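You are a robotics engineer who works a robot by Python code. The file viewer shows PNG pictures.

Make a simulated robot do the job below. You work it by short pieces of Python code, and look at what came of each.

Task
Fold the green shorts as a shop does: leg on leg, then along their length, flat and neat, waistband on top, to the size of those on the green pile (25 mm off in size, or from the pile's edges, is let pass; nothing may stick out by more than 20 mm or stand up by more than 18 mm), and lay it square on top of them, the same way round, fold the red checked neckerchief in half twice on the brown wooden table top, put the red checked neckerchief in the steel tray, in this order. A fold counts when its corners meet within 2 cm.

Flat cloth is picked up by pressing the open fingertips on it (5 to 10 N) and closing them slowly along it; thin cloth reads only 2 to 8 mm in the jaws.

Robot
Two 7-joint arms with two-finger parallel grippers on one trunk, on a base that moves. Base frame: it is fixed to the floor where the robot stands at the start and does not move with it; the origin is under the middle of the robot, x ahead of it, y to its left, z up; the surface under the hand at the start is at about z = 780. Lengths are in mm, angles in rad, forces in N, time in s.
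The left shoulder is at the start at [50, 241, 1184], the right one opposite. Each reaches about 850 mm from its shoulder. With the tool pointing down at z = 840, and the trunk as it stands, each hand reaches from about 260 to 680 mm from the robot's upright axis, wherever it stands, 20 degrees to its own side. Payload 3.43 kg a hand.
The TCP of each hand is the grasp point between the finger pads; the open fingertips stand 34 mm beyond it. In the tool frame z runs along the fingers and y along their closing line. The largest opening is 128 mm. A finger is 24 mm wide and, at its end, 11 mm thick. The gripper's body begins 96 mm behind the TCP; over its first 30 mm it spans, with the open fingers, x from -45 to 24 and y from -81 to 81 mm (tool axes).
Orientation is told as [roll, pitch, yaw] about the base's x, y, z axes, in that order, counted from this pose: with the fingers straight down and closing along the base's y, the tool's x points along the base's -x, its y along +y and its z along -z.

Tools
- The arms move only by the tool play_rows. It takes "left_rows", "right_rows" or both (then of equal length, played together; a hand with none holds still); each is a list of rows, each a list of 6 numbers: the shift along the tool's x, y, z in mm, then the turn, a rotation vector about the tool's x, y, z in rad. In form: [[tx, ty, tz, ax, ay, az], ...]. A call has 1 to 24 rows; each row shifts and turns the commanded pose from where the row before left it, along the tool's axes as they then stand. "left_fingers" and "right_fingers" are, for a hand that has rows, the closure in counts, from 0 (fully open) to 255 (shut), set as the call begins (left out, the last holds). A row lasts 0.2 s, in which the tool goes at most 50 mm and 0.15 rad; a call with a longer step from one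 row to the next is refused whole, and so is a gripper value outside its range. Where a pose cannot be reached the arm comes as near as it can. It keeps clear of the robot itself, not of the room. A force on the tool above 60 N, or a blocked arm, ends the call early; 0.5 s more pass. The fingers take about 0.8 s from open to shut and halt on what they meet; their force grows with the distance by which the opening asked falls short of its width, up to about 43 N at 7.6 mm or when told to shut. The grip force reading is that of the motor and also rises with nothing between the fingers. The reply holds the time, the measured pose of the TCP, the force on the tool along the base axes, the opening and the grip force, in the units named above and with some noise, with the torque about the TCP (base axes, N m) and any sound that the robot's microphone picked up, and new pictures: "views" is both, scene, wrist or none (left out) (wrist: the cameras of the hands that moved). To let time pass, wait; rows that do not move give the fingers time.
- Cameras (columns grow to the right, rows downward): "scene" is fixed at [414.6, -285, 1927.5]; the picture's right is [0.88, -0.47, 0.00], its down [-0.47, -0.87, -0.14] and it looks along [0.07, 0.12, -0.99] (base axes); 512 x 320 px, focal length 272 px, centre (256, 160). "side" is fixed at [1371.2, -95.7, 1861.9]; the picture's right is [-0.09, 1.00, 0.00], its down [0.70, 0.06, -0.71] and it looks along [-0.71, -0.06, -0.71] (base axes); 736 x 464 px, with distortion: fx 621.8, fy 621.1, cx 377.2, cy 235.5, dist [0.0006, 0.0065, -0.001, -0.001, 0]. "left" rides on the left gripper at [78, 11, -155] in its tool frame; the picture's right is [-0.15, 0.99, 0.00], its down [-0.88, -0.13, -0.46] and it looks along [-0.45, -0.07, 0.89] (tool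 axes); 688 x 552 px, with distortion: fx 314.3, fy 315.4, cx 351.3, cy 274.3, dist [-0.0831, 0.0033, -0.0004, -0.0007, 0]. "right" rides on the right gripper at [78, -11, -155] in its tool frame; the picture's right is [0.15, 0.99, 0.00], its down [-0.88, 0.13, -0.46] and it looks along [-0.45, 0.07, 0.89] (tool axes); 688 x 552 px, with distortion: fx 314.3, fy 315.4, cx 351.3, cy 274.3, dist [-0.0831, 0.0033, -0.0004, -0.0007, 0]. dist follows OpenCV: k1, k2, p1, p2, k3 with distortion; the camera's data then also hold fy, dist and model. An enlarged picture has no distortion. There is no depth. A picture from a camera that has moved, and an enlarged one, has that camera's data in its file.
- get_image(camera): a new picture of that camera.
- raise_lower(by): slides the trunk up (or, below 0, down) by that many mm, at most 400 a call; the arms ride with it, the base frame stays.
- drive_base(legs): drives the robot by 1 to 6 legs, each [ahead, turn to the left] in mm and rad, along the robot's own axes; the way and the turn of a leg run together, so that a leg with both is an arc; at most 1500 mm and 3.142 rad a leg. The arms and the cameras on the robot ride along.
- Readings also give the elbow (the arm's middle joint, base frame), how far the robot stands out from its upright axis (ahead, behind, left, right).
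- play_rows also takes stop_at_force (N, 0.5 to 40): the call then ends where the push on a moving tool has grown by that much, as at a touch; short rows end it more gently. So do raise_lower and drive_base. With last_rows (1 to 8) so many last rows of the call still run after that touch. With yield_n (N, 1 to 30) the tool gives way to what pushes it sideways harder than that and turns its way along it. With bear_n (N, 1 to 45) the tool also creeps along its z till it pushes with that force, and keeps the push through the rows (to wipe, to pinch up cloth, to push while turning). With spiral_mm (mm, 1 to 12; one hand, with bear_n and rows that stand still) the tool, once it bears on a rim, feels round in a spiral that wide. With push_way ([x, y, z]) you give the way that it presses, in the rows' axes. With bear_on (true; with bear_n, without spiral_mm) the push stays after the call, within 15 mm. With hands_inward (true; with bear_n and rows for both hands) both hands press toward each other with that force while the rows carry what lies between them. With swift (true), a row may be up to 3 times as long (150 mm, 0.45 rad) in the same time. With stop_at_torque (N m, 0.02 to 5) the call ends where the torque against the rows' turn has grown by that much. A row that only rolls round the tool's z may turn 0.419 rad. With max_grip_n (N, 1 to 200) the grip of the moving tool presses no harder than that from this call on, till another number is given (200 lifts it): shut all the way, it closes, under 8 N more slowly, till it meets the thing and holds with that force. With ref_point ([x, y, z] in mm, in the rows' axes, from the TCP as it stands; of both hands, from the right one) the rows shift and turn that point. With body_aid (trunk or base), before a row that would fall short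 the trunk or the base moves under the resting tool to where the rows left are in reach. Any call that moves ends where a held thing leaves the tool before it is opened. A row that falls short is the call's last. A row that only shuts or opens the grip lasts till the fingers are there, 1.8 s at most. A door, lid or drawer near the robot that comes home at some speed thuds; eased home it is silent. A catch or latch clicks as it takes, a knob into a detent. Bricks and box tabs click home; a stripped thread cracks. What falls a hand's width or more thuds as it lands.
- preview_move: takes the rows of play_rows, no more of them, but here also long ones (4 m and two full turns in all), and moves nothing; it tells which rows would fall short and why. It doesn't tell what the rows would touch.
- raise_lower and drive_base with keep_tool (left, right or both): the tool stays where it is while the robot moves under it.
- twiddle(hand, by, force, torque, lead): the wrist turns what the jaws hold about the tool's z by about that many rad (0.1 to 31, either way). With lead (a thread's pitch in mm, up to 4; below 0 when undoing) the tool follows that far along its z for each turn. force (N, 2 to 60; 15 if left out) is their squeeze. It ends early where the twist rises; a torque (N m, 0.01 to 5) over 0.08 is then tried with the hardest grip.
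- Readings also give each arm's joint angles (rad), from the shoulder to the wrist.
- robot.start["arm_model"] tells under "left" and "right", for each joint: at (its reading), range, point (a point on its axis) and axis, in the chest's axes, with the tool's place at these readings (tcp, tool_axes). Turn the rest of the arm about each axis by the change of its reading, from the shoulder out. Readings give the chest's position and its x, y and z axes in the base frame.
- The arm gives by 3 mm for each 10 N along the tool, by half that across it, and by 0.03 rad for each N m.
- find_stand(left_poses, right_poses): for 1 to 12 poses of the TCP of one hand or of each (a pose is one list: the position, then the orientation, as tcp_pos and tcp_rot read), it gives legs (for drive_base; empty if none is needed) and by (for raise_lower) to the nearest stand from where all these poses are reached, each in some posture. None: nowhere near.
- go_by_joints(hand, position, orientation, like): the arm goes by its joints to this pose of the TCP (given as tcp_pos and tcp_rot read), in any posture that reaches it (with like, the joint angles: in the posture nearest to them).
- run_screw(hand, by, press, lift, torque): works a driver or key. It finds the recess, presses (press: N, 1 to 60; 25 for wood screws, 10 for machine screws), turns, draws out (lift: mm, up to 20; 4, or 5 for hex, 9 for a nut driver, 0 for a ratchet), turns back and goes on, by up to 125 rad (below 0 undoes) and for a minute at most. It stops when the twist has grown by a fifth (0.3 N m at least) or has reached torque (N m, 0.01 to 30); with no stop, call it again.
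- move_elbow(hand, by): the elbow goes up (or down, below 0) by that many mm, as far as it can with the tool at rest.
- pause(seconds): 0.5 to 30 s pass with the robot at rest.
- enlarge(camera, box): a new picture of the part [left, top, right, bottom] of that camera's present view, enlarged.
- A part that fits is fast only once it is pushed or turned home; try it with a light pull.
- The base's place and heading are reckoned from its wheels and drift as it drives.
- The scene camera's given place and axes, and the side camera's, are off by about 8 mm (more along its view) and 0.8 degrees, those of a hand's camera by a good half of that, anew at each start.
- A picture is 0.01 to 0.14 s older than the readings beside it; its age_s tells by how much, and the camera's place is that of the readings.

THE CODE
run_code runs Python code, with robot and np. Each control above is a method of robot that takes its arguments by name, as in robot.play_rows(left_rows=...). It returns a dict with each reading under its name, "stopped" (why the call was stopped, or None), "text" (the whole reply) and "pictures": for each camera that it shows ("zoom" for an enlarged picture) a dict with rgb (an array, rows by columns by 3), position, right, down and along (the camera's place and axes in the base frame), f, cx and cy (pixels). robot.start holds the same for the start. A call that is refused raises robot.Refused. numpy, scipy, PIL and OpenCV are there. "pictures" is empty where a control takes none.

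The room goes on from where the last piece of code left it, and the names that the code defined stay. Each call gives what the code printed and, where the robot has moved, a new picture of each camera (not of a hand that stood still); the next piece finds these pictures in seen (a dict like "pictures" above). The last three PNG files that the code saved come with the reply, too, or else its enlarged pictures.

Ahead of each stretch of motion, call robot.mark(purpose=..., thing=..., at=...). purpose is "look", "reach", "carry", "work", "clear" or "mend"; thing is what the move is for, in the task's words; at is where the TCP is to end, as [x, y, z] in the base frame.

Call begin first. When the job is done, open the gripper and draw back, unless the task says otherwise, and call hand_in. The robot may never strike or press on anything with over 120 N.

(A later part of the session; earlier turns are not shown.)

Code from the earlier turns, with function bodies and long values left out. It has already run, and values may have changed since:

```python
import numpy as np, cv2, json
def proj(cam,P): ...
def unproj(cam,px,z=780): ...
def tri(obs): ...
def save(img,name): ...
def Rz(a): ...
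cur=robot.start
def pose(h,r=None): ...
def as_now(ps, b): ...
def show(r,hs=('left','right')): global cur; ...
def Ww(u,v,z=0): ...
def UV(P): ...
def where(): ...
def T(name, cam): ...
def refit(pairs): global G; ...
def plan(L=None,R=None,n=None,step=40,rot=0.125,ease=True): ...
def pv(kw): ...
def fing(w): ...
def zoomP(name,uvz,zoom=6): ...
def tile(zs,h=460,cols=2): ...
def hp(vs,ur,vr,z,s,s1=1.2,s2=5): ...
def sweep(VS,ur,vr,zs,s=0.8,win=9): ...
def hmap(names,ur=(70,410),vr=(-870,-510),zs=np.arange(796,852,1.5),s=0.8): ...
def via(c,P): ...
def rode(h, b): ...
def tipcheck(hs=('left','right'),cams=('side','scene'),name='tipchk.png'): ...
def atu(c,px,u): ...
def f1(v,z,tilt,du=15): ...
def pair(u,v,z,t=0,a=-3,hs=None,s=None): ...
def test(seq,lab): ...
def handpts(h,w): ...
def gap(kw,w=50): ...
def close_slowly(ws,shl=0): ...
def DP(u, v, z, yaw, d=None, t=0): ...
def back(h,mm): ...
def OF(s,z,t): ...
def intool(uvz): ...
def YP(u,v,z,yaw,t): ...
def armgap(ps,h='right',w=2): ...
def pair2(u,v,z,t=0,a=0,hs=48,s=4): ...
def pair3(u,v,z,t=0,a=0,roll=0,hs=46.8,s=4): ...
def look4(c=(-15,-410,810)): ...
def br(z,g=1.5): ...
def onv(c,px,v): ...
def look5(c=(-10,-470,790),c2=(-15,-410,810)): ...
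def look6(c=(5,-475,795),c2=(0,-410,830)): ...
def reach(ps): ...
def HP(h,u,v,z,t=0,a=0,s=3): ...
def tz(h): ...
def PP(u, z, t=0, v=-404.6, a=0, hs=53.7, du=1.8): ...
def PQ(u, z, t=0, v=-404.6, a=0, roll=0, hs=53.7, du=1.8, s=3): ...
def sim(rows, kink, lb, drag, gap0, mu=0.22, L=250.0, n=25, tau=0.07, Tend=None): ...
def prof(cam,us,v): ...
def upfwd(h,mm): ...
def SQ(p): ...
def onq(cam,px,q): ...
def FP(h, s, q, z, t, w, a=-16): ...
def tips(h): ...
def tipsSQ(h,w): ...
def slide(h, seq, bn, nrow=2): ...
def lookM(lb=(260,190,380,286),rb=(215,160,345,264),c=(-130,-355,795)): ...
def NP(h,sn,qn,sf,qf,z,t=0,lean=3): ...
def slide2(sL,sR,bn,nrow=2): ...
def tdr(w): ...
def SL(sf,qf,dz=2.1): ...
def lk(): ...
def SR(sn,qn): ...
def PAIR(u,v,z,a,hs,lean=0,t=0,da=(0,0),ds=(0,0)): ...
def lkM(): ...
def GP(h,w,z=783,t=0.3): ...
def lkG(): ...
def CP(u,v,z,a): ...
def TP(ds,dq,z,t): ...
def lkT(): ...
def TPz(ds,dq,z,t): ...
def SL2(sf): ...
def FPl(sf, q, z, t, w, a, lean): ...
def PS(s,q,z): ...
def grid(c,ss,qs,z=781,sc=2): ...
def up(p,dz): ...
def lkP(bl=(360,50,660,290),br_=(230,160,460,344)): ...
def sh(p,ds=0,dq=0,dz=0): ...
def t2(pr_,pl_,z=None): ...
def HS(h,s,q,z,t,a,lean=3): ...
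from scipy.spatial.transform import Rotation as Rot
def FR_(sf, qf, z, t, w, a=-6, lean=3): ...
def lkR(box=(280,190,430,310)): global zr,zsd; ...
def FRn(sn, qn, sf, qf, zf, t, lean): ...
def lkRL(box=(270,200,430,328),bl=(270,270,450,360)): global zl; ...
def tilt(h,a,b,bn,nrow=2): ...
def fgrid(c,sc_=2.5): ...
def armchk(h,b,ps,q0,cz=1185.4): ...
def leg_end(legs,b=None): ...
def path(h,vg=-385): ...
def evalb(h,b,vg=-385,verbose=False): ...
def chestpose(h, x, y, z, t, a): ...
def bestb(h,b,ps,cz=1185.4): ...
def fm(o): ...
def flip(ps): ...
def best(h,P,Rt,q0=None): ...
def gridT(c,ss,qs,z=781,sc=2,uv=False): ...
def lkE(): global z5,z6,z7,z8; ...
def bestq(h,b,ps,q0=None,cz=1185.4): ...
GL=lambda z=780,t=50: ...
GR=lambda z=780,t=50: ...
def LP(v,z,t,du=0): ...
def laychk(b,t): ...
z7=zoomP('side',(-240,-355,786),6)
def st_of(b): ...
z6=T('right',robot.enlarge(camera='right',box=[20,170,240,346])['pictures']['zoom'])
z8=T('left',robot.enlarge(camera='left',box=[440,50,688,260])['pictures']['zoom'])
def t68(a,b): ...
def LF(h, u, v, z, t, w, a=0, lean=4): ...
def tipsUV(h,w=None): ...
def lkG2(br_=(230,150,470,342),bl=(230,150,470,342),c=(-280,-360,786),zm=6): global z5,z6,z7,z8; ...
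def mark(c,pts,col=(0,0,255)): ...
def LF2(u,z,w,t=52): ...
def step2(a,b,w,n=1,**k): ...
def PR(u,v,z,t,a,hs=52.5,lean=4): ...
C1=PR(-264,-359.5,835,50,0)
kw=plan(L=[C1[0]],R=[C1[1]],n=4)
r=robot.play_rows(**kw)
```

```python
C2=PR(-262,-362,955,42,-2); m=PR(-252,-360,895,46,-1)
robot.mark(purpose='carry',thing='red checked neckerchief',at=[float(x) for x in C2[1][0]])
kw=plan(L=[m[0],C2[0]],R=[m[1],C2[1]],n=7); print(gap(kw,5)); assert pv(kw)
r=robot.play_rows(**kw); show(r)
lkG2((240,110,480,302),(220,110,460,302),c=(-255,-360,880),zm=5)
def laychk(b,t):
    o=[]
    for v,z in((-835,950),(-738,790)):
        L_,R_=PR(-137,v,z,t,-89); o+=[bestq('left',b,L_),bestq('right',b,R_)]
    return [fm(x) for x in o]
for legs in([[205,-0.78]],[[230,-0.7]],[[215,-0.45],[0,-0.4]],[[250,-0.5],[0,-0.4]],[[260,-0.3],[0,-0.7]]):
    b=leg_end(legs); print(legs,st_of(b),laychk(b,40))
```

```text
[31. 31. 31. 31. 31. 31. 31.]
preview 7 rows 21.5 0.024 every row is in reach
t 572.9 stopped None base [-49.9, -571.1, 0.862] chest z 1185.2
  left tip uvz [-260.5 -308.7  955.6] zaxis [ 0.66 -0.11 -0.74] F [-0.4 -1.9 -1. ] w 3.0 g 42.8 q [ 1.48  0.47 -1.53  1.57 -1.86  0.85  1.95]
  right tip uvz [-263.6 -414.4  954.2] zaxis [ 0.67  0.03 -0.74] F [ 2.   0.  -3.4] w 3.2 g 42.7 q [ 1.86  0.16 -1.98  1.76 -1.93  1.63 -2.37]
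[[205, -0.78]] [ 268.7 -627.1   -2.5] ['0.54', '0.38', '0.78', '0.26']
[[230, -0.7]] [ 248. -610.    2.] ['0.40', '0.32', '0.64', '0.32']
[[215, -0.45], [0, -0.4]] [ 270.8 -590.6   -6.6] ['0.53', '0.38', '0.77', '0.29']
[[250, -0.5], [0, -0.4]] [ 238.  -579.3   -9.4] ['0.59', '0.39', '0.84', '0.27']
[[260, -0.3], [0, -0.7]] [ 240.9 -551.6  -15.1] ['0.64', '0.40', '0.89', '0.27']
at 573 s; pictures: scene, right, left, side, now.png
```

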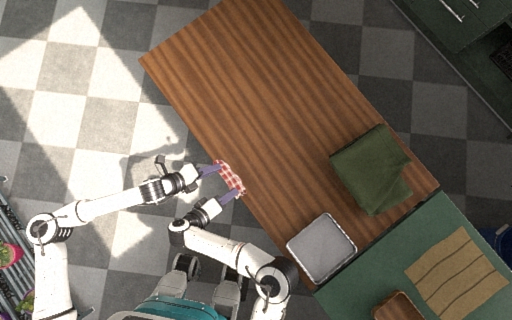

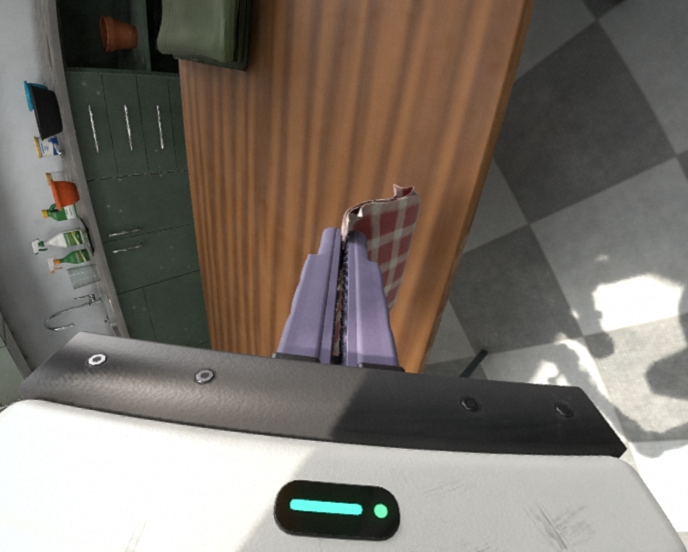

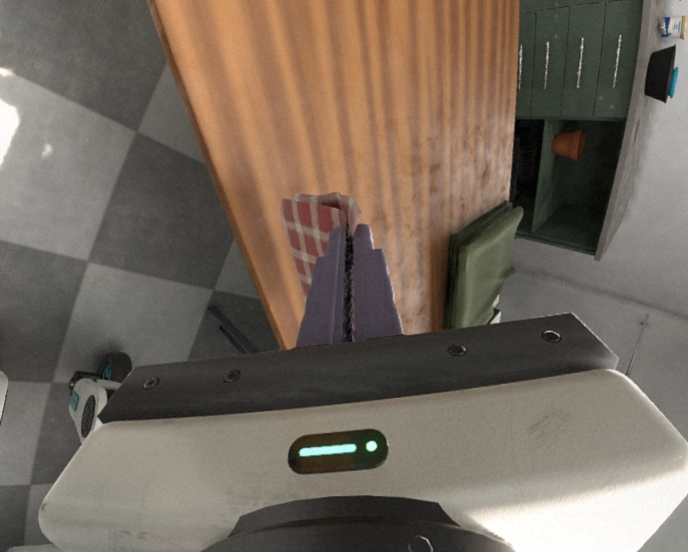

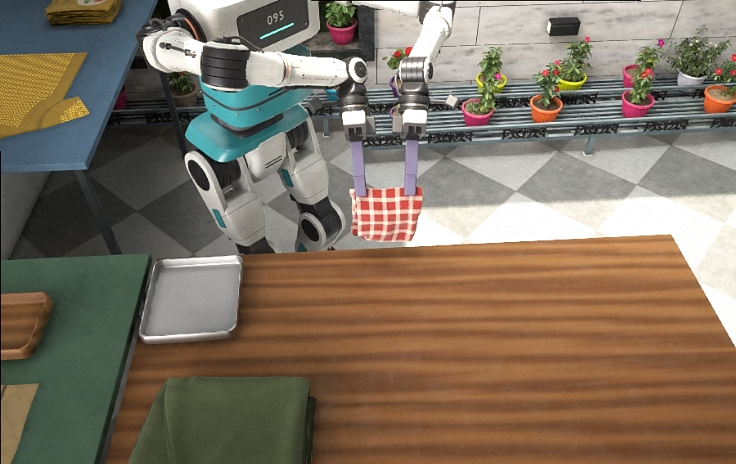

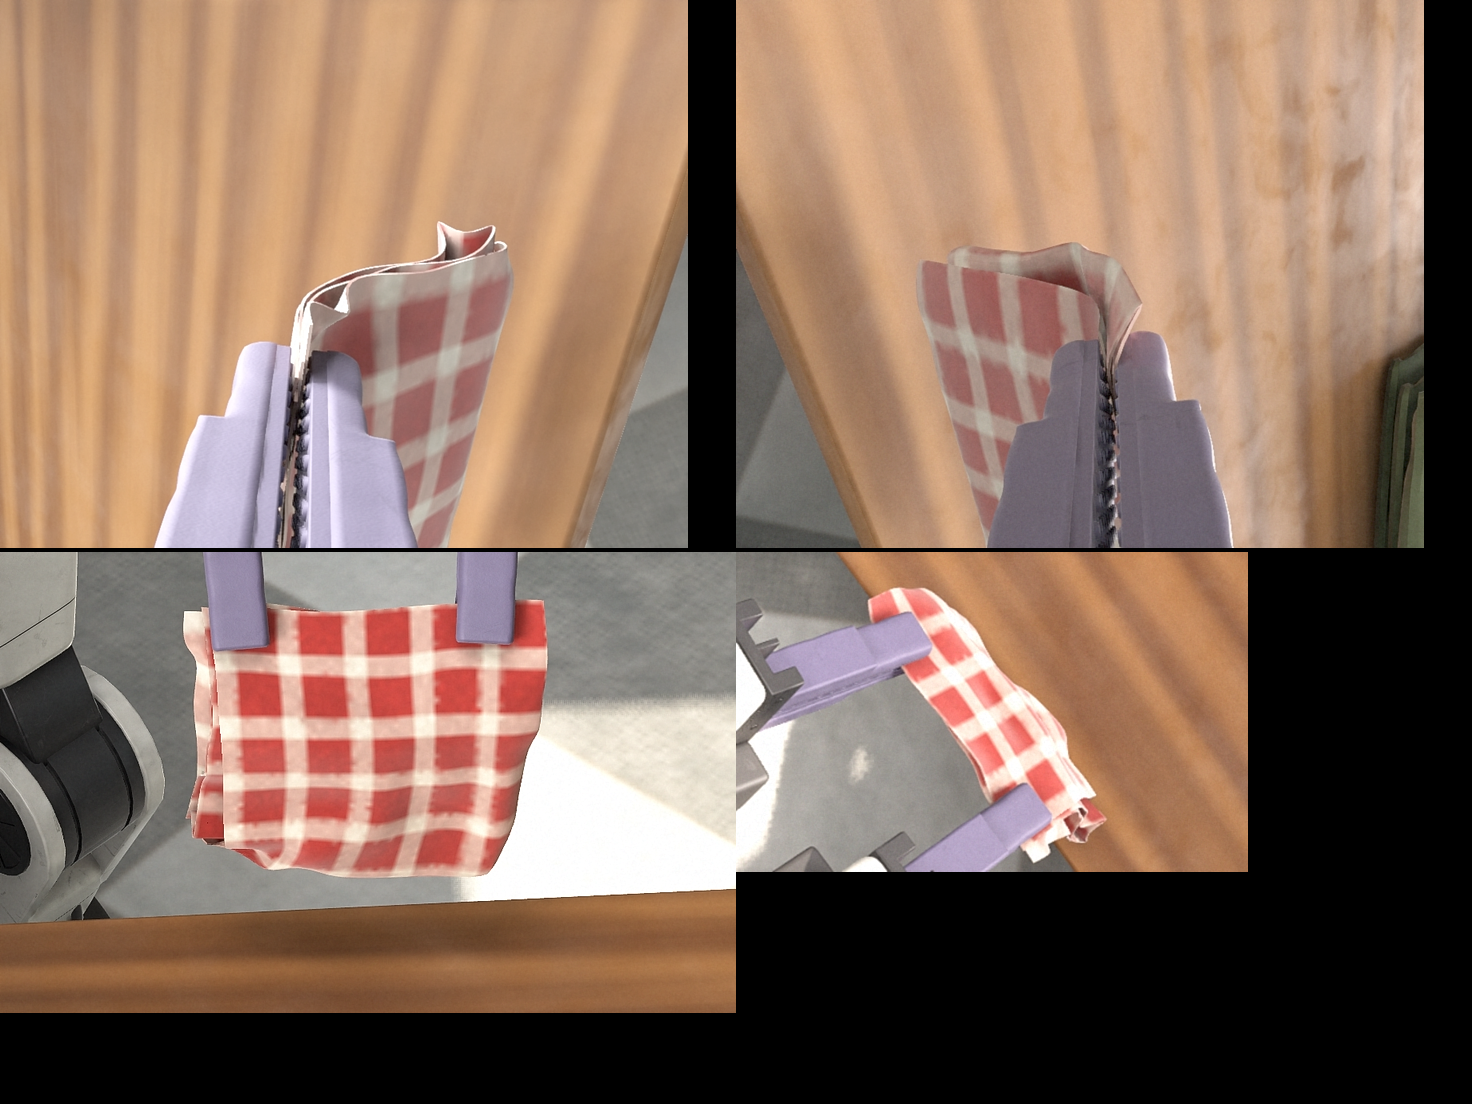

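```python
print('low',tri([(z8,(922-736,263)),(z7,(490,872-552))]),tri([(z6,(506,248)),(z7,(205,842-552))]))
legs=[[215,-0.76]]; b1=leg_end(legs); print(st_of(b1))
E_=[as_now(p,b1) for p in PR(-137,-825,958,40,-89)]
ce=(UV(E_[0][0]+34*E_[0][1][:,2])+UV(E_[1][0]+34*E_[1][1][:,2]))/2; ae=-89+np.degrees(0.76); print(ce,ae)
c0=np.array([-262,-362,955.])
wp=[PR(*(c0+(ce-c0)*f),42-2*f,-2+(ae+2)*f) for f in(0.25,0.5,0.75,1)]
robot.mark(purpose='carry',thing='red checked neckerchief',at=[float(x) for x in PR(-137,-825,958,40,-89)[1][0]])
kw=plan(L=[w[0] for w in wp],R=[w[1] for w in wp],n=12); print(gap(kw,5)); assert pv(kw)
# separation of the two grips along the rows
st={h:list(pose(h)) for h in('left','right')}; sep=[]
for i in range(12):
    for h in st:
        row=np.array(kw[h+'_rows'][i]); P,R=st[h]; st[h]=[P+R@row[:3],R@Rot.from_rotvec(row[3:]).as_matrix()]
    sep.append(np.linalg.norm((st['left'][0]+34*st['left'][1][:,2])-(st['right'][0]+34*st['right'][1][:,2])))
print(np.round(sep,1))
```

```text
low [-238.84 -305.44  836.21] [-251.49 -434.35  852.07]
[ 260.  -621.7   -1.4]
[-303.46 -567.23  958.  ] -45.45520757005743
[32. 32. 32. 32. 32. 32. 32. 32. 32. 32. 31. 31.]
preview 12 rows 20.5 0.074 every row is in reach
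[106.1 106.5 106.7 106.7 106.4 106.1 105.9 105.7 105.5 105.3 105.1 105. ]
at 573 s; pictures: scene, side
```

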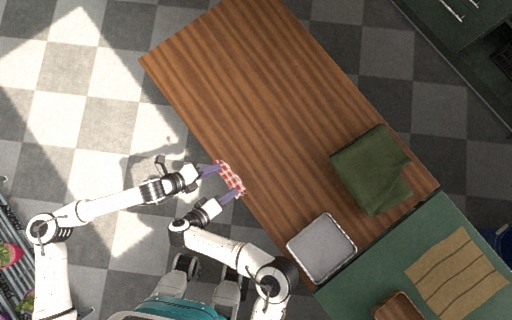

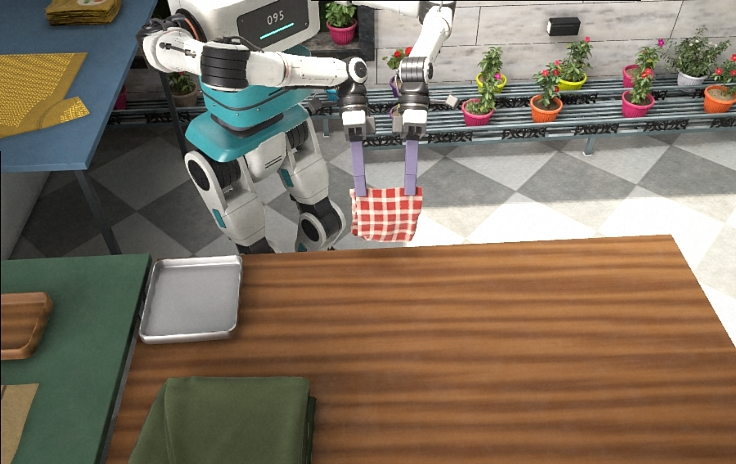

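```python
print({k:(np.round(np.array(v),2).tolist() if isinstance(v,list) else v) for k,v in kw.items()})
print(tipsUV('left'),tipsUV('right'))
pv(kw) if True else None
```

```text
{'left_rows': [[-11.51, 0.52, 1.19, 0.01, -0.03, 0.03], [-13.92, 1.14, 1.84, 0.01, -0.04, 0.04], [-15.87, 2.0, 2.66, 0.01, -0.04, 0.05], [-17.31, 3.07, 3.61, 0.01, -0.05, 0.05], [-18.24, 4.33, 4.6, 0.01, -0.05, 0.05], [-18.51, 5.56, 5.63, 0.01, -0.05, 0.06], [-18.16, 6.7, 6.62, 0.01, -0.05, 0.06], [-17.28, 7.65, 7.35, 0.01, -0.05, 0.05], [-15.9, 8.25, 7.75, 0.01, -0.04, 0.05], [-14.11, 8.44, 7.78, 0.01, -0.04, 0.05], [-11.97, 8.15, 7.39, 0.01, -0.04, 0.04], [-9.58, 7.3, 6.53, 0.0, -0.03, 0.04]], 'right_rows': [[11.56, 3.16, -4.35, 0.0, 0.03, 0.03], [13.92, 3.25, -4.64, 0.0, 0.04, 0.04], [15.78, 2.98, -4.47, 0.0, 0.04, 0.05], [17.07, 2.4, -3.89, 0.0, 0.04, 0.05], [17.81, 1.56, -3.08, 0.0, 0.05, 0.05], [18.16, 0.5, -2.17, 0.0, 0.05, 0.06], [18.01, -0.61, -1.22, 0.0, 0.05, 0.06], [17.28, -1.65, -0.26, 0.0, 0.05, 0.05], [16.03, -2.56, 0.63, 0.0, 0.04, 0.05], [14.35, -3.17, 1.3, 0.0, 0.04, 0.05], [12.29, -3.44, 1.7, 0.0, 0.04, 0.04], [9.94, -3.33, 1.81, 0.0, 0.03, 0.04]]}
[array([-261.7, -308.7,  954.6]), array([-259.4, -308.7,  956.6])] [array([-264.7, -414.4,  953.1]), array([-262.4, -414.5,  955.3])]
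preview 12 rows 20.5 0.074 every row is in reach
at 573 s; pictures: scene, side
```

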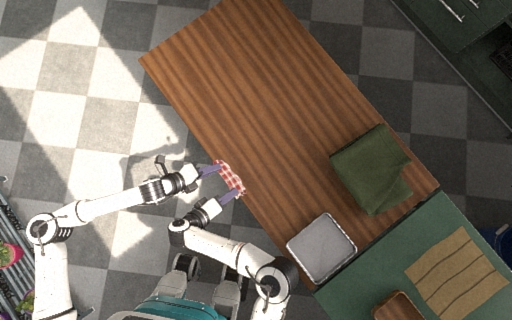

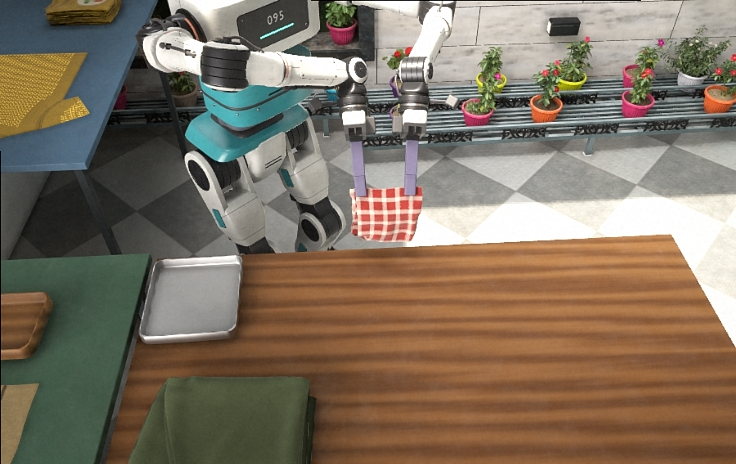

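```python
a=zoomP('scene',(236,-692,824),3.2); b=zoomP('side',(200,-692,824),2.2)
save(tile([br(a,1.8),br(b,1.8)]),'now.png')
```

```text
at 573 s; pictures: now.png
```

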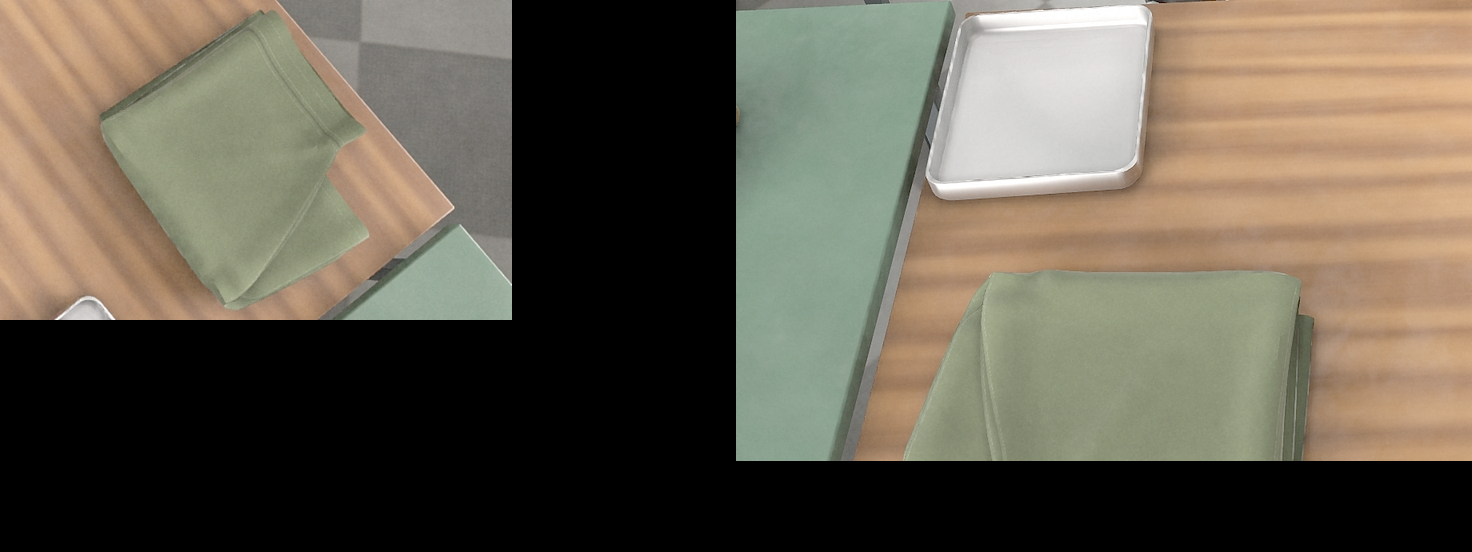

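```python
b=leg_end([[215,-0.76]]); print(st_of(b))
tg=PR(-137,-825,958,40,-89)
robot.mark(purpose='carry',thing='red checked neckerchief',at=[float(x) for x in (tg[0][0]+tg[1][0])/2])
r=robot.play_rows(**kw); show(r)
for h,p in zip(('left','right'),tg):
    q=as_now(p,b); print(h,(pose(h)[0]-q[0]).round(1), Rot.from_matrix(pose(h)[1].T@q[1]).as_rotvec().round(3))
```

```text
[ 260.  -621.7   -1.4]
t 575.9 stopped None base [-49.9, -571.1, 0.862] chest z 1184.5
  left tip uvz [-266.1 -530.6  958.1] zaxis [ 0.38 -0.52 -0.76] F [ 0.9 -0.3  0.6] w 3.0 g 43.2 q [ 1.43  0.12 -1.45  1.4  -1.44  1.    1.2 ]
  right tip uvz [-340.3 -604.   958.6] zaxis [ 0.49 -0.42 -0.77] F [ 3.6 -1.6 -0.8] w 3.2 g 43.2 q [ 2.02  0.22 -2.05  2.06 -1.35  1.76 -1.53]
left [0.1 0.1 0. ] [ 0.    0.01 -0.  ]
right [0.6 0.1 0.6] [0. 0. 0.]
at 576 s; pictures: scene, right, left, side
```

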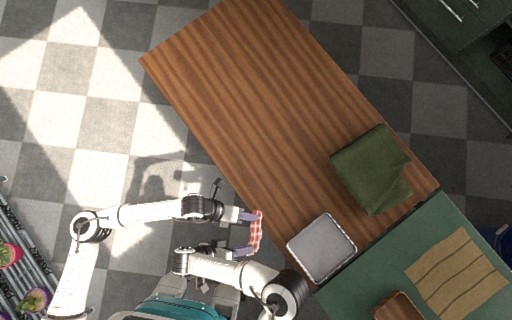

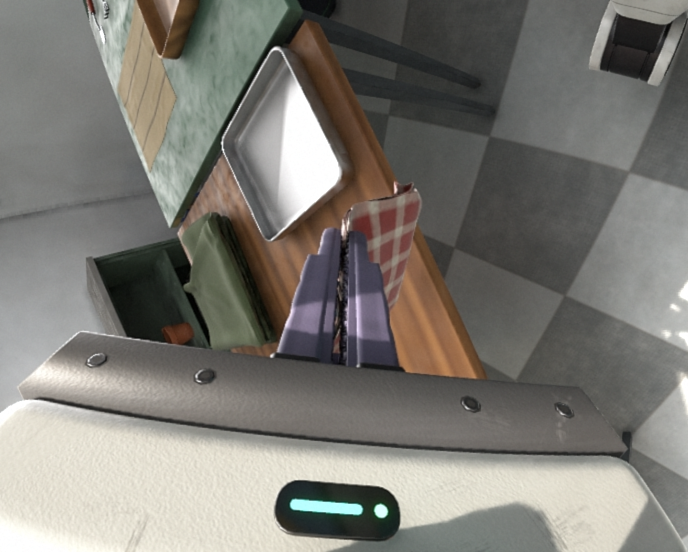

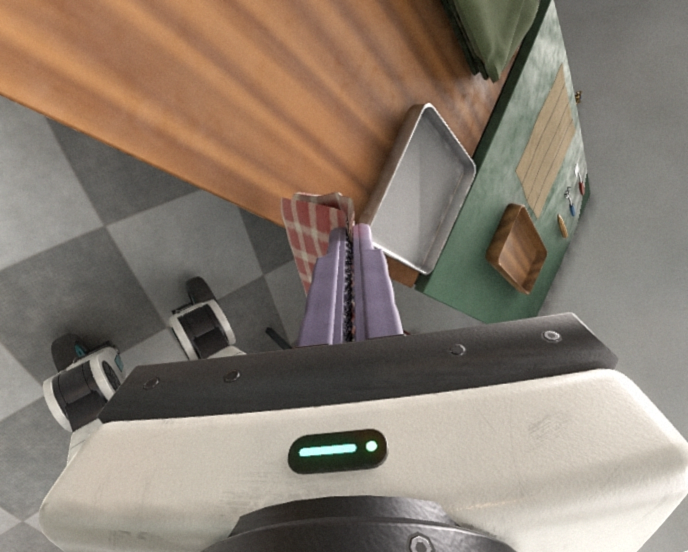

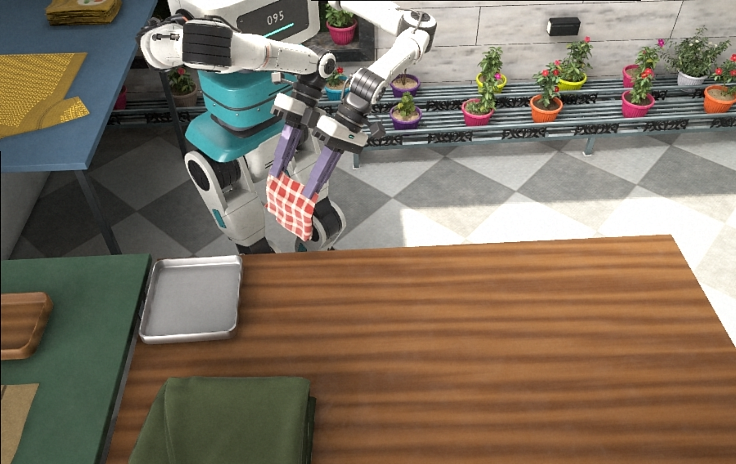

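```python
print(cur['text'])
c=T('right',seen['right'])
for px in [(479,86),(492,110)]:
    print(px, unproj(c,px,0))
for px in [(592,65),(650,82),(680,50)]:
    print('wheel',px, unproj(c,px,60))
```

```text
time: 575.9
left_tcp_pos: [376.8, -333.8, 984.0]
left_tcp_rot: [0.702, -0.059, -2.29]
left_ft_force: [0.9, -0.3, 0.6]
left_torque: [-0.11, -0.09, 0.0]
left_width: 3.0
left_gripper_force: 43.2
left_joint angles: [1.428, 0.124, -1.445, 1.403, -1.435, 1.005, 1.199]
left_elbow: [-14.0, -127.0, 1143.0]
right_tcp_pos: [309.4, -420.0, 984.6]
right_tcp_rot: [-0.698, -0.052, 0.953]
right_ft_force: [3.6, -1.6, -0.8]
right_torque: [0.15, 0.74, 0.02]
right_width: 3.2
right_gripper_force: 43.2
right_joint angles: [2.016, 0.216, -2.047, 2.065, -1.353, 1.758, -1.529]
right_elbow: [387.0, -505.0, 1308.0]
left joints allow a turn about the tool's z of: [4.189, -2.967]
right joints allow a turn about the tool's z of: [4.712, -1.396]
trunk travel left (down, up): [-357.0, 44.0]
robot x, y, heading: [-49.9, -571.1, 0.862]
stands out: [560.0, 280.0, 320.0, 360.0]
chest position: [-48.7, -567.2, 1184.5]
chest axes: [[0.6495, 0.7604, -0.0001], [-0.7604, 0.6495, -0.0001], [0.0, 0.0001, 1.0]]
(479, 86) [-238.61 -944.85    0.  ]
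(492, 110) [-240.25 -857.82    0.  ]
wheel (592, 65) [-513.38 -796.98   60.  ]
wheel (650, 82) [-602.81 -690.47   60.  ]
wheel (680, 50) [-686.74 -722.12   60.  ]
at 576 s; pictures: none, as the robot has not moved
```

```python
zl=T('left',robot.enlarge(camera='left',box=[0,220,320,476])['pictures']['zoom'])
zr=T('right',robot.enlarge(camera='right',box=[288,0,688,320])['pictures']['zoom'])
zs=zoomP('scene',(-600,-700,400),2.5)
zd=zoomP('side',(-600,-700,400),2.5)
save(tile([br(zl,1.4),br(zr,1.4),br(zs,1.3),br(zd,1.3)]),'now.png')
x,y,hd=cur['robot x, y, heading']; o=UV([x,y,0]); ph=np.radians(where()[2])
def rf(p): return (Rz(-ph)@(np.array(p)-o)).round(0)
cl=T('left',seen['left'])
for z in (0,100,300,450):
    print(z,[rf(unproj(cl,px,z)) for px in [(195,280),(230,325),(60,340),(115,350),(270,330)]],[rf(unproj(c,px,z)) for px in [(592,65),(650,82)]])
```

```text
0 [array([  38., -212.,    0.]), array([-202., -266.,    0.]), array([ 36., 221.,   0.]), array([-78., 110.,   0.]), array([-324., -415.,    0.])] [array([  84., -231.,    0.]), array([ 90., -84.,   0.])]
100 [array([  83., -200.,  100.]), array([-135., -249.,  100.]), array([ 82., 194., 100.]), array([-22.,  94., 100.]), array([-246., -385.,  100.])] [array([ 100., -218.,  100.]), array([105., -84., 100.])]
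300 [array([ 174., -175.,  300.]), array([  -1., -215.,  300.]), array([173., 141., 300.]), array([ 90.,  60., 300.]), array([ -90., -323.,  300.])] [array([ 132., -192.,  300.]), array([136., -85., 300.])]
450 [array([ 242., -157.,  450.]), array([ 100., -189.,  450.]), array([242., 101., 450.]), array([174.,  35., 450.]), array([  27., -277.,  450.])] [array([ 156., -173.,  450.]), array([159., -86., 450.])]
at 577 s; pictures: now.png
```

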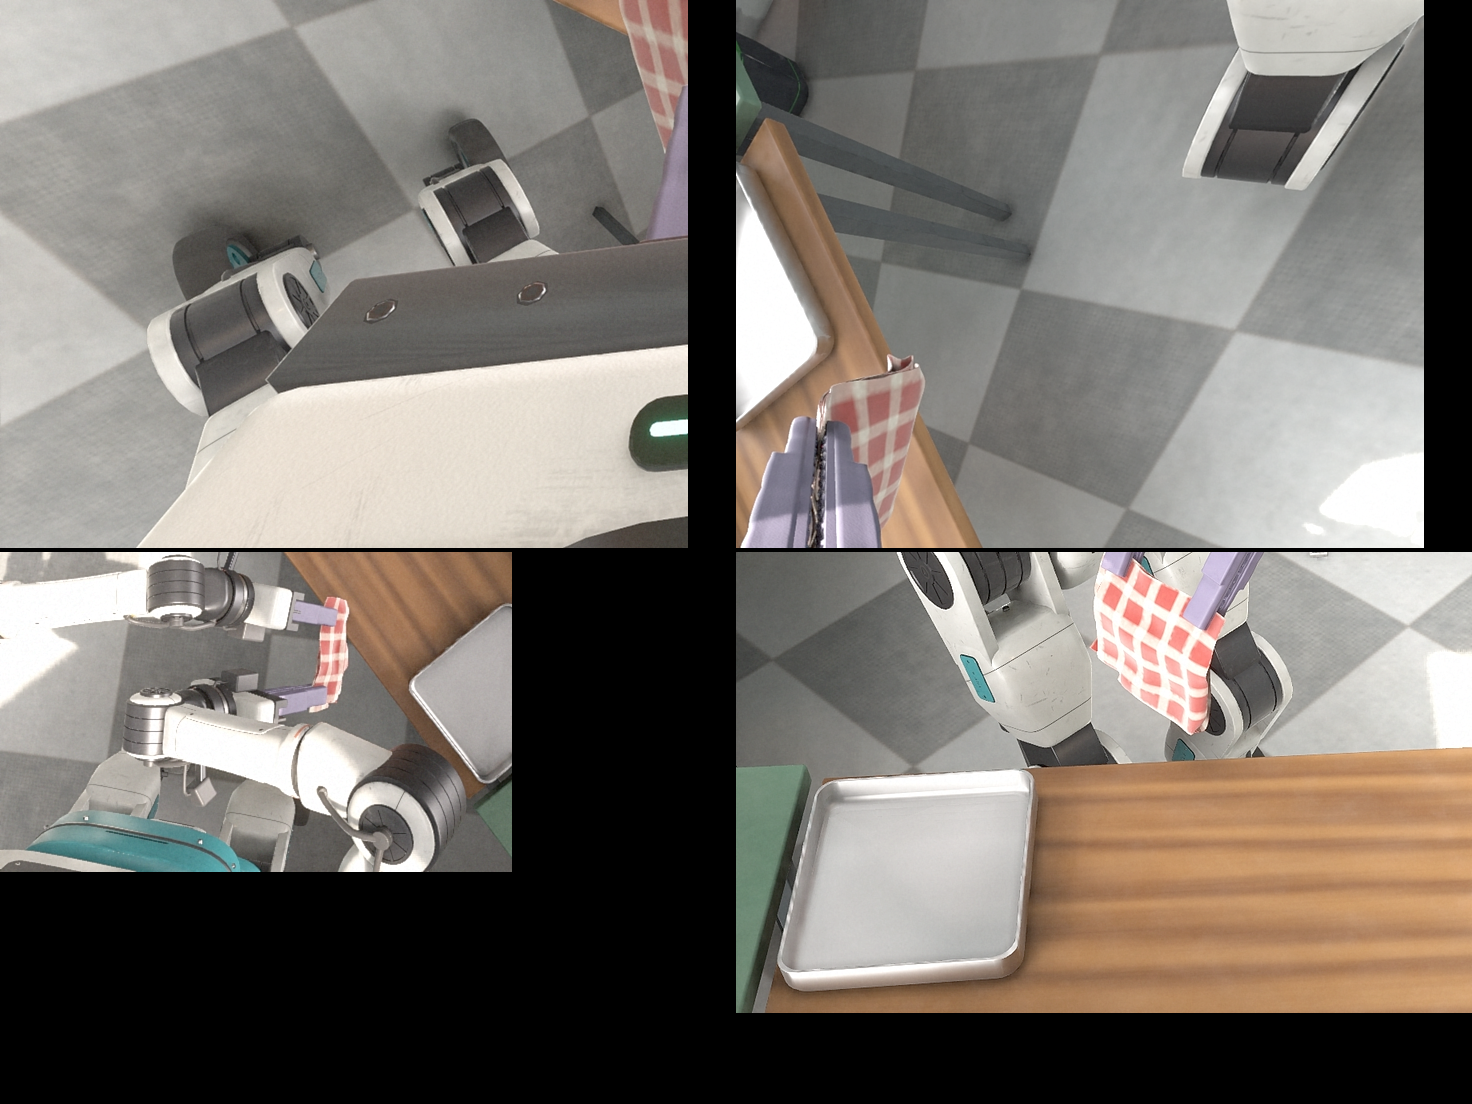

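```python
r=robot.drive_base(legs=[[215,-0.76]]); show(r); print(where())
```

```text
t 579.4 stopped None base [142.1, -470.1, 0.121] chest z 1184.5
  left tip uvz [ -81.7 -811.   957.6] zaxis [-0.07 -0.64 -0.76] F [ 0.6 -1.1  0.5] w 3.0 g 42.6 q [ 1.43  0.12 -1.45  1.41 -1.44  1.    1.21]
  right tip uvz [-186.1 -815.1  958.9] zaxis [ 0.08 -0.64 -0.76] F [ 1.5 -3.1  0.1] w 3.2 g 43.2 q [ 2.01  0.22 -2.05  2.06 -1.35  1.76 -1.52]
[ 253.55 -618.76   -0.31]
at 579 s; pictures: scene, right, left, side
```

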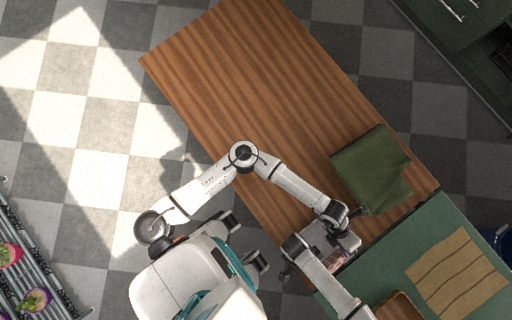

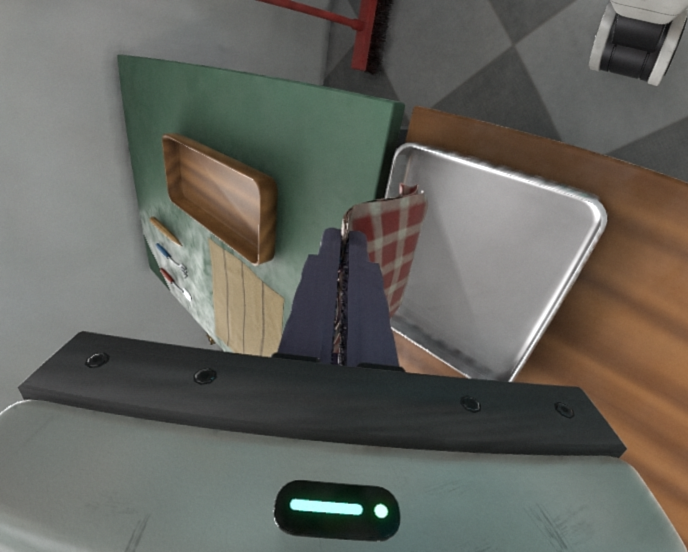

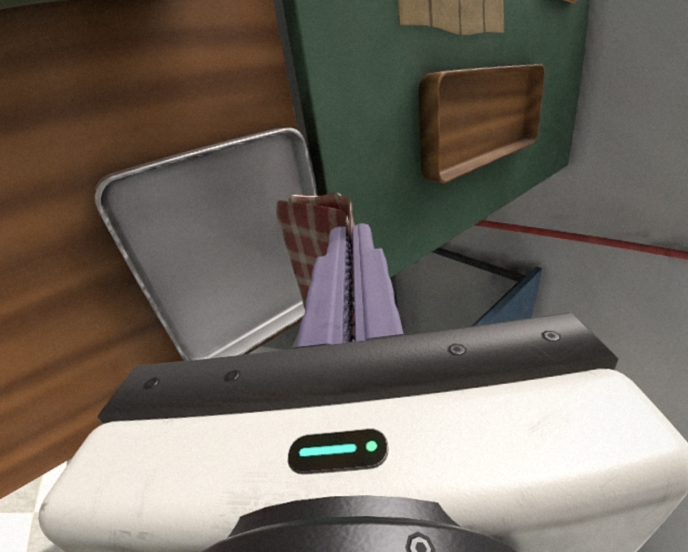

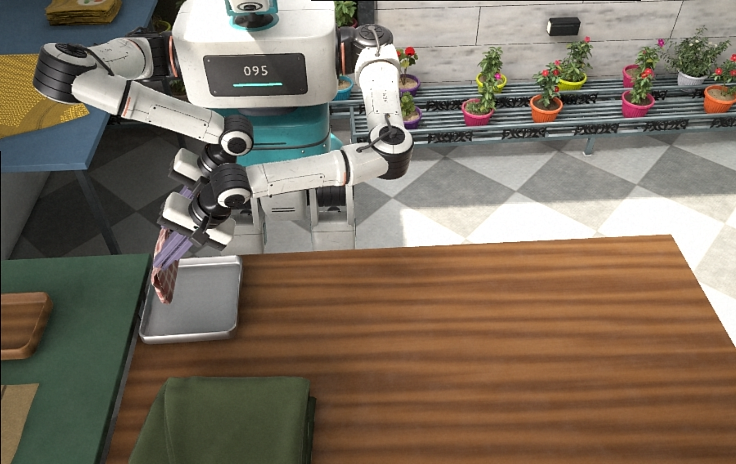

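```python
zr=T('right',robot.enlarge(camera='right',box=[320,110,660,400])['pictures']['zoom'])
zl=T('left',robot.enlarge(camera='left',box=[60,100,400,390])['pictures']['zoom'])
print(zr['rgb'].shape,zl['rgb'].shape)
import cv2
def rect(c,z,u0=-290,u1=20,v0=-930,v1=-650,s=2.5):
    # top view: u up, v to the left
    us=np.arange(u1,u0,-1/s); vs=np.arange(v1,v0,-1/s)
    V,U=np.meshgrid(vs,us); P=np.stack([U,V,np.full_like(U,z)],-1)
    d=P-c['position']; X=d@c['right']; Y=d@c['down']; Z=d@c['along']
    mx=(c['cx']+c['f']*X/Z).astype(np.float32); my=(c['cy']+c['f']*Y/Z).astype(np.float32)
    im=cv2.remap(np.ascontiguousarray(c['rgb']),mx,my,cv2.INTER_CUBIC)
    im=np.ascontiguousarray(np.clip(255*(im/255.)**0.8,0,255).astype(np.uint8))
    for u in range(int(np.ceil(u0/50)*50),int(u1),50):
        y=int((u1-u)*s); cv2.line(im,(0,y),(12,y),(0,255,0),1); cv2.putText(im,str(u),(14,y+4),0,0.4,(0,255,0),1)
        for v in range(int(np.ceil(v0/50)*50),int(v1),50):
            x=int((v1-v)*s); cv2.drawMarker(im,(x,y),(0,255,0),cv2.MARKER_CROSS,7,1)
    for v in range(int(np.ceil(v0/50)*50),int(v1),50):
        x=int((v1-v)*s); cv2.putText(im,str(v),(x-18,12),0,0.4,(0,255,0),1)
    return im
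from PIL import Image
Image.fromarray(np.hstack([rect(zr,807),rect(zl,807)])).save('now.png')
```

```text
(548, 688, 3) (548, 688, 3)
at 580 s; pictures: now.png
```

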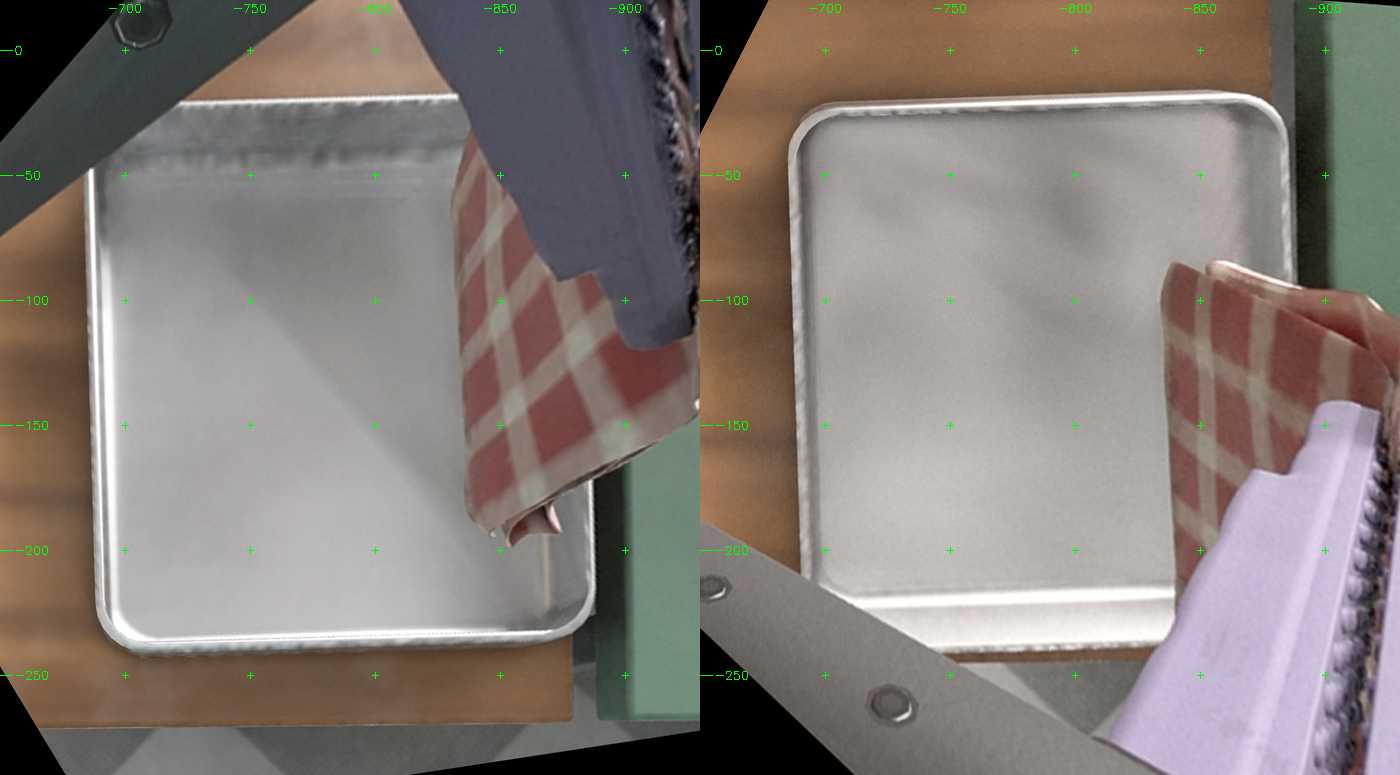

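```python
ct=np.array([-137,-792.]); co=np.array([-129.3,-787.8])
prs=[]
for d in [(100,0),(-100,0),(0,90),(0,-90)]:
    a_=ct+Rz(np.radians(0.8))[:2,:2]@d; b_=co+Rz(np.radians(1.5))[:2,:2]@d
    prs.append((Ww([a_[0],a_[1],807])[:2],Ww([b_[0],b_[1],807])[:2]))
refit(prs); print(where()); print(tipsUV('left'),tipsUV('right'))
lkG2((300,150,480,330),(230,160,410,340),(-137,-830,880),6)
```

```text
Traceback (most recent call last):
  File "code333", line 5, in <module>
    prs.append((Ww([a_[0],a_[1],807])[:2],Ww([b_[0],b_[1],807])[:2]))
                ~~^^^^^^^^^^^^^^^^^^^
TypeError: Ww() missing 1 required positional argument: 'v'
at 580 s; pictures: none, as the robot has not moved
```

```python
prs=[]
for d in [(100,0),(-100,0),(0,90),(0,-90)]:
    a_=ct+Rz(np.radians(0.8))[:2,:2]@d; b_=co+Rz(np.radians(1.5))[:2,:2]@d
    prs.append((Ww(a_[0],a_[1])[:2],Ww(b_[0],b_[1])[:2]))
refit(prs); print(where()); print(tipsUV('left'),tipsUV('right'))
lkG2((300,150,480,330),(230,160,410,340),(-137,-830,880),6)
```

```text
G [28.61 -9.6 ] -0.66 res [-0.  0.  0. -0.  0.  0. -0. -0.]
[ 259.16 -618.08   -1.01]
[array([ -89.7, -814.6,  956.7]), array([ -89.7, -816.9,  958.6])] [array([-194.2, -817.4,  957.8]), array([-194.1, -819.8,  959.9])]
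at 580 s; pictures: now.png
```

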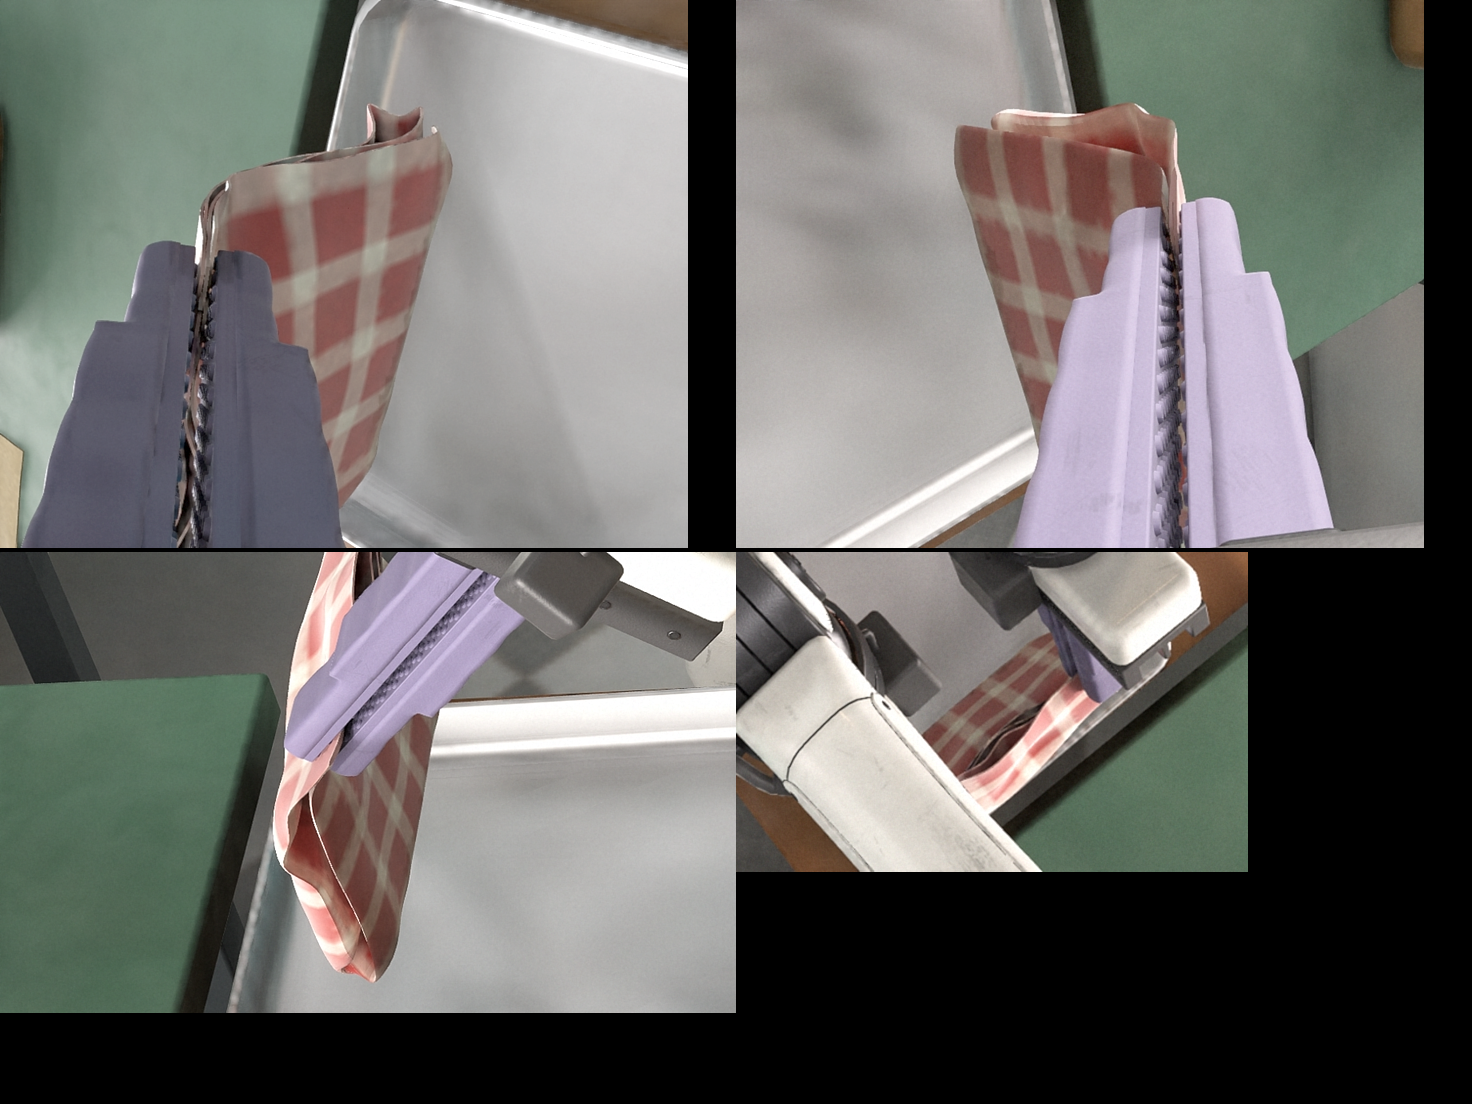

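```python
try:
    print(tri([(z8,(222,127)),(z7,(376,428))]))
    print(tri([(z8,(258,114)),(z7,(338,418))]))
except Exception as e: print(e)
for z in (835,845,855):
    print(z,'L',unproj(z8,(222,127),z).round(0),unproj(z8,(258,114),z).round(0),'R',unproj(z6,(435,128),z).round(0),unproj(z6,(452,172),z).round(0),unproj(z6,(372,105),z).round(0),unproj(z6,(420,110),z).round(0))
for p in tipsUV('left'): print(p, proj(z7,p), proj(z8,p))
```

```text
[ -83.68 -828.95  838.66]
[ -81.08 -838.61  847.63]
835 L [ -85. -831.  835.] [ -85. -844.  835.] R [-210. -836.  835.] [-200. -827.  835.] [-210. -860.  835.] [-214. -843.  835.]
845 L [ -82. -826.  845.] [ -82. -839.  845.] R [-213. -832.  845.] [-203. -822.  845.] [-213. -854.  845.] [-216. -838.  845.]
855 L [ -79. -821.  855.] [ -79. -834.  855.] R [-216. -827.  855.] [-206. -818.  855.] [-216. -849.  855.] [-219. -833.  855.]
[ -89.7 -814.6  956.7] [337.64 185.11] [428.62 254.57]
[ -89.7 -816.9  958.6] [329.09 181.53] [441.86 252.89]
at 580 s; pictures: none, as the robot has not moved
```

```python
wp=[(-138,-836,932),(-136,-846,907),(-136,-839,892),(-136,-816,872),(-136,-790,847),(-136,-766,820)]
ps=[PR(u,v,z,40,-89) for u,v,z in wp]
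kw=plan(L=[p[0] for p in ps],R=[p[1] for p in ps],n=24)
pv(kw); print(gap(kw,4))
# trace
P,R=pose('left'); tr=[]
for row in kw['left_rows']:
    row=np.array(row); P=P+R@row[:3]; R=R@Rot.from_rotvec(row[3:]).as_matrix(); tr.append(UV(P+34*R[:,2]).round(0))
print(np.array(tr).T)
for h,p in zip(('left','right'),PR(-136,-746,796,40,-89)):
    Q=np.array([UV(x) for x in handpts(h,18)@p[1].T+p[0]])
    print(h,'min z',Q[:,2].min().round(1),'below rim: v max',Q[Q[:,2]<809][:,1].max().round(1),'u',Q[Q[:,2]<809][:,0].min().round(),Q[Q[:,2]<809][:,0].max().round(),'outside tray min z',Q[Q[:,1]>-700][:,2].min().round(), 'u range',Q[:,0].min().round(),Q[:,0].max().round())
```

```text
preview 24 rows 9.0 0.002 every row is in reach
[31. 31. 31. 31. 31. 31. 31. 31. 31. 31. 31. 31. 31. 31. 31. 31. 31. 31. 31. 31. 31. 31. 31. 31.]
[[ -89.  -88.  -87.  -86.  -86.  -85.  -84.  -84.  -84.  -84.  -84.  -84.  -84.  -84.  -84.  -84.  -84.  -84.  -84.  -84.  -84.  -84.  -84.  -84.]
 [-819. -823. -827. -831. -835. -838. -842. -845. -844. -840. -835. -829. -822. -815. -809. -802. -797. -791. -786. -781. -776. -772. -768. -765.]
 [ 954.  950.  945.  939.  933.  926.  919.  911.  903.  895.  889.  883.  877.  872.  866.  860.  855.  849.  843.  838.  833.  828.  824.  820.]]
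left min z 782.5 below rim: v max -711.5 u -96.0 -70.0 outside tray min z 819.0 u range -122.0 32.0
right min z 782.5 below rim: v max -713.0 u -203.0 -176.0 outside tray min z 825.0 u range -309.0 -153.0
at 580 s; pictures: scene, side
```

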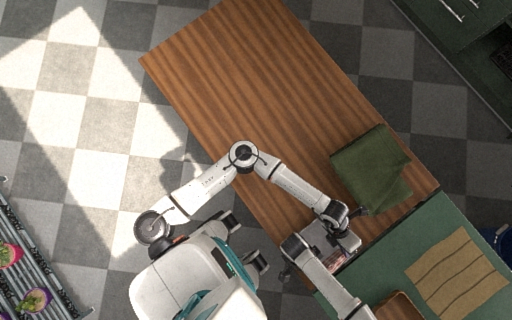

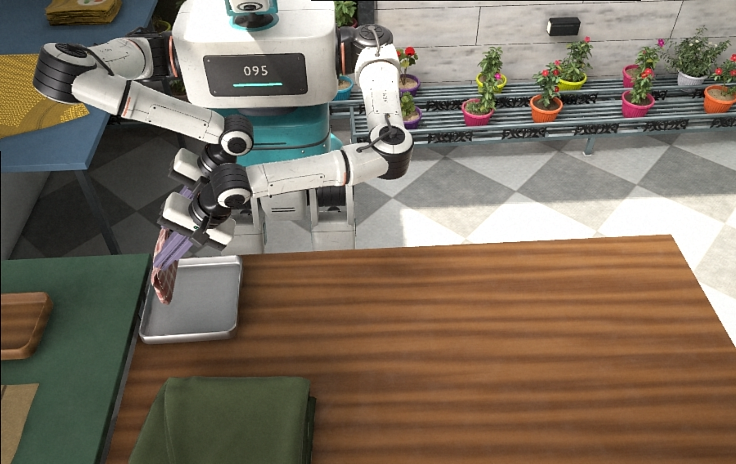

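```python
fin=PR(-136,-746,796,40,-89)
robot.mark(purpose='carry',thing='red checked neckerchief',at=[float(x) for x in (fin[0][0]+fin[1][0])/2])
r=robot.play_rows(**kw); show(r)
lkG2((220,120,500,344),(200,120,480,344),(-137,-800,800),5)
```

```text
t 585.4 stopped None base [142.3, -470.1, 0.121] chest z 1184.5
  left tip uvz [ -83.4 -765.3  819.4] zaxis [-0.07 -0.64 -0.76] F [-0.6 -0.9  2.3] w 3.0 g 43.1 q [ 1.19  0.24 -1.54  1.38 -1.51  0.84  0.99]
  right tip uvz [-188.5 -766.9  820. ] zaxis [ 0.08 -0.64 -0.77] F [ 0.2 -4.2  0.6] w 3.2 g 42.9 q [ 1.67 -0.03 -2.19  1.78 -1.55  1.64 -1.43]
at 585 s; pictures: scene, right, left, side, now.png
```

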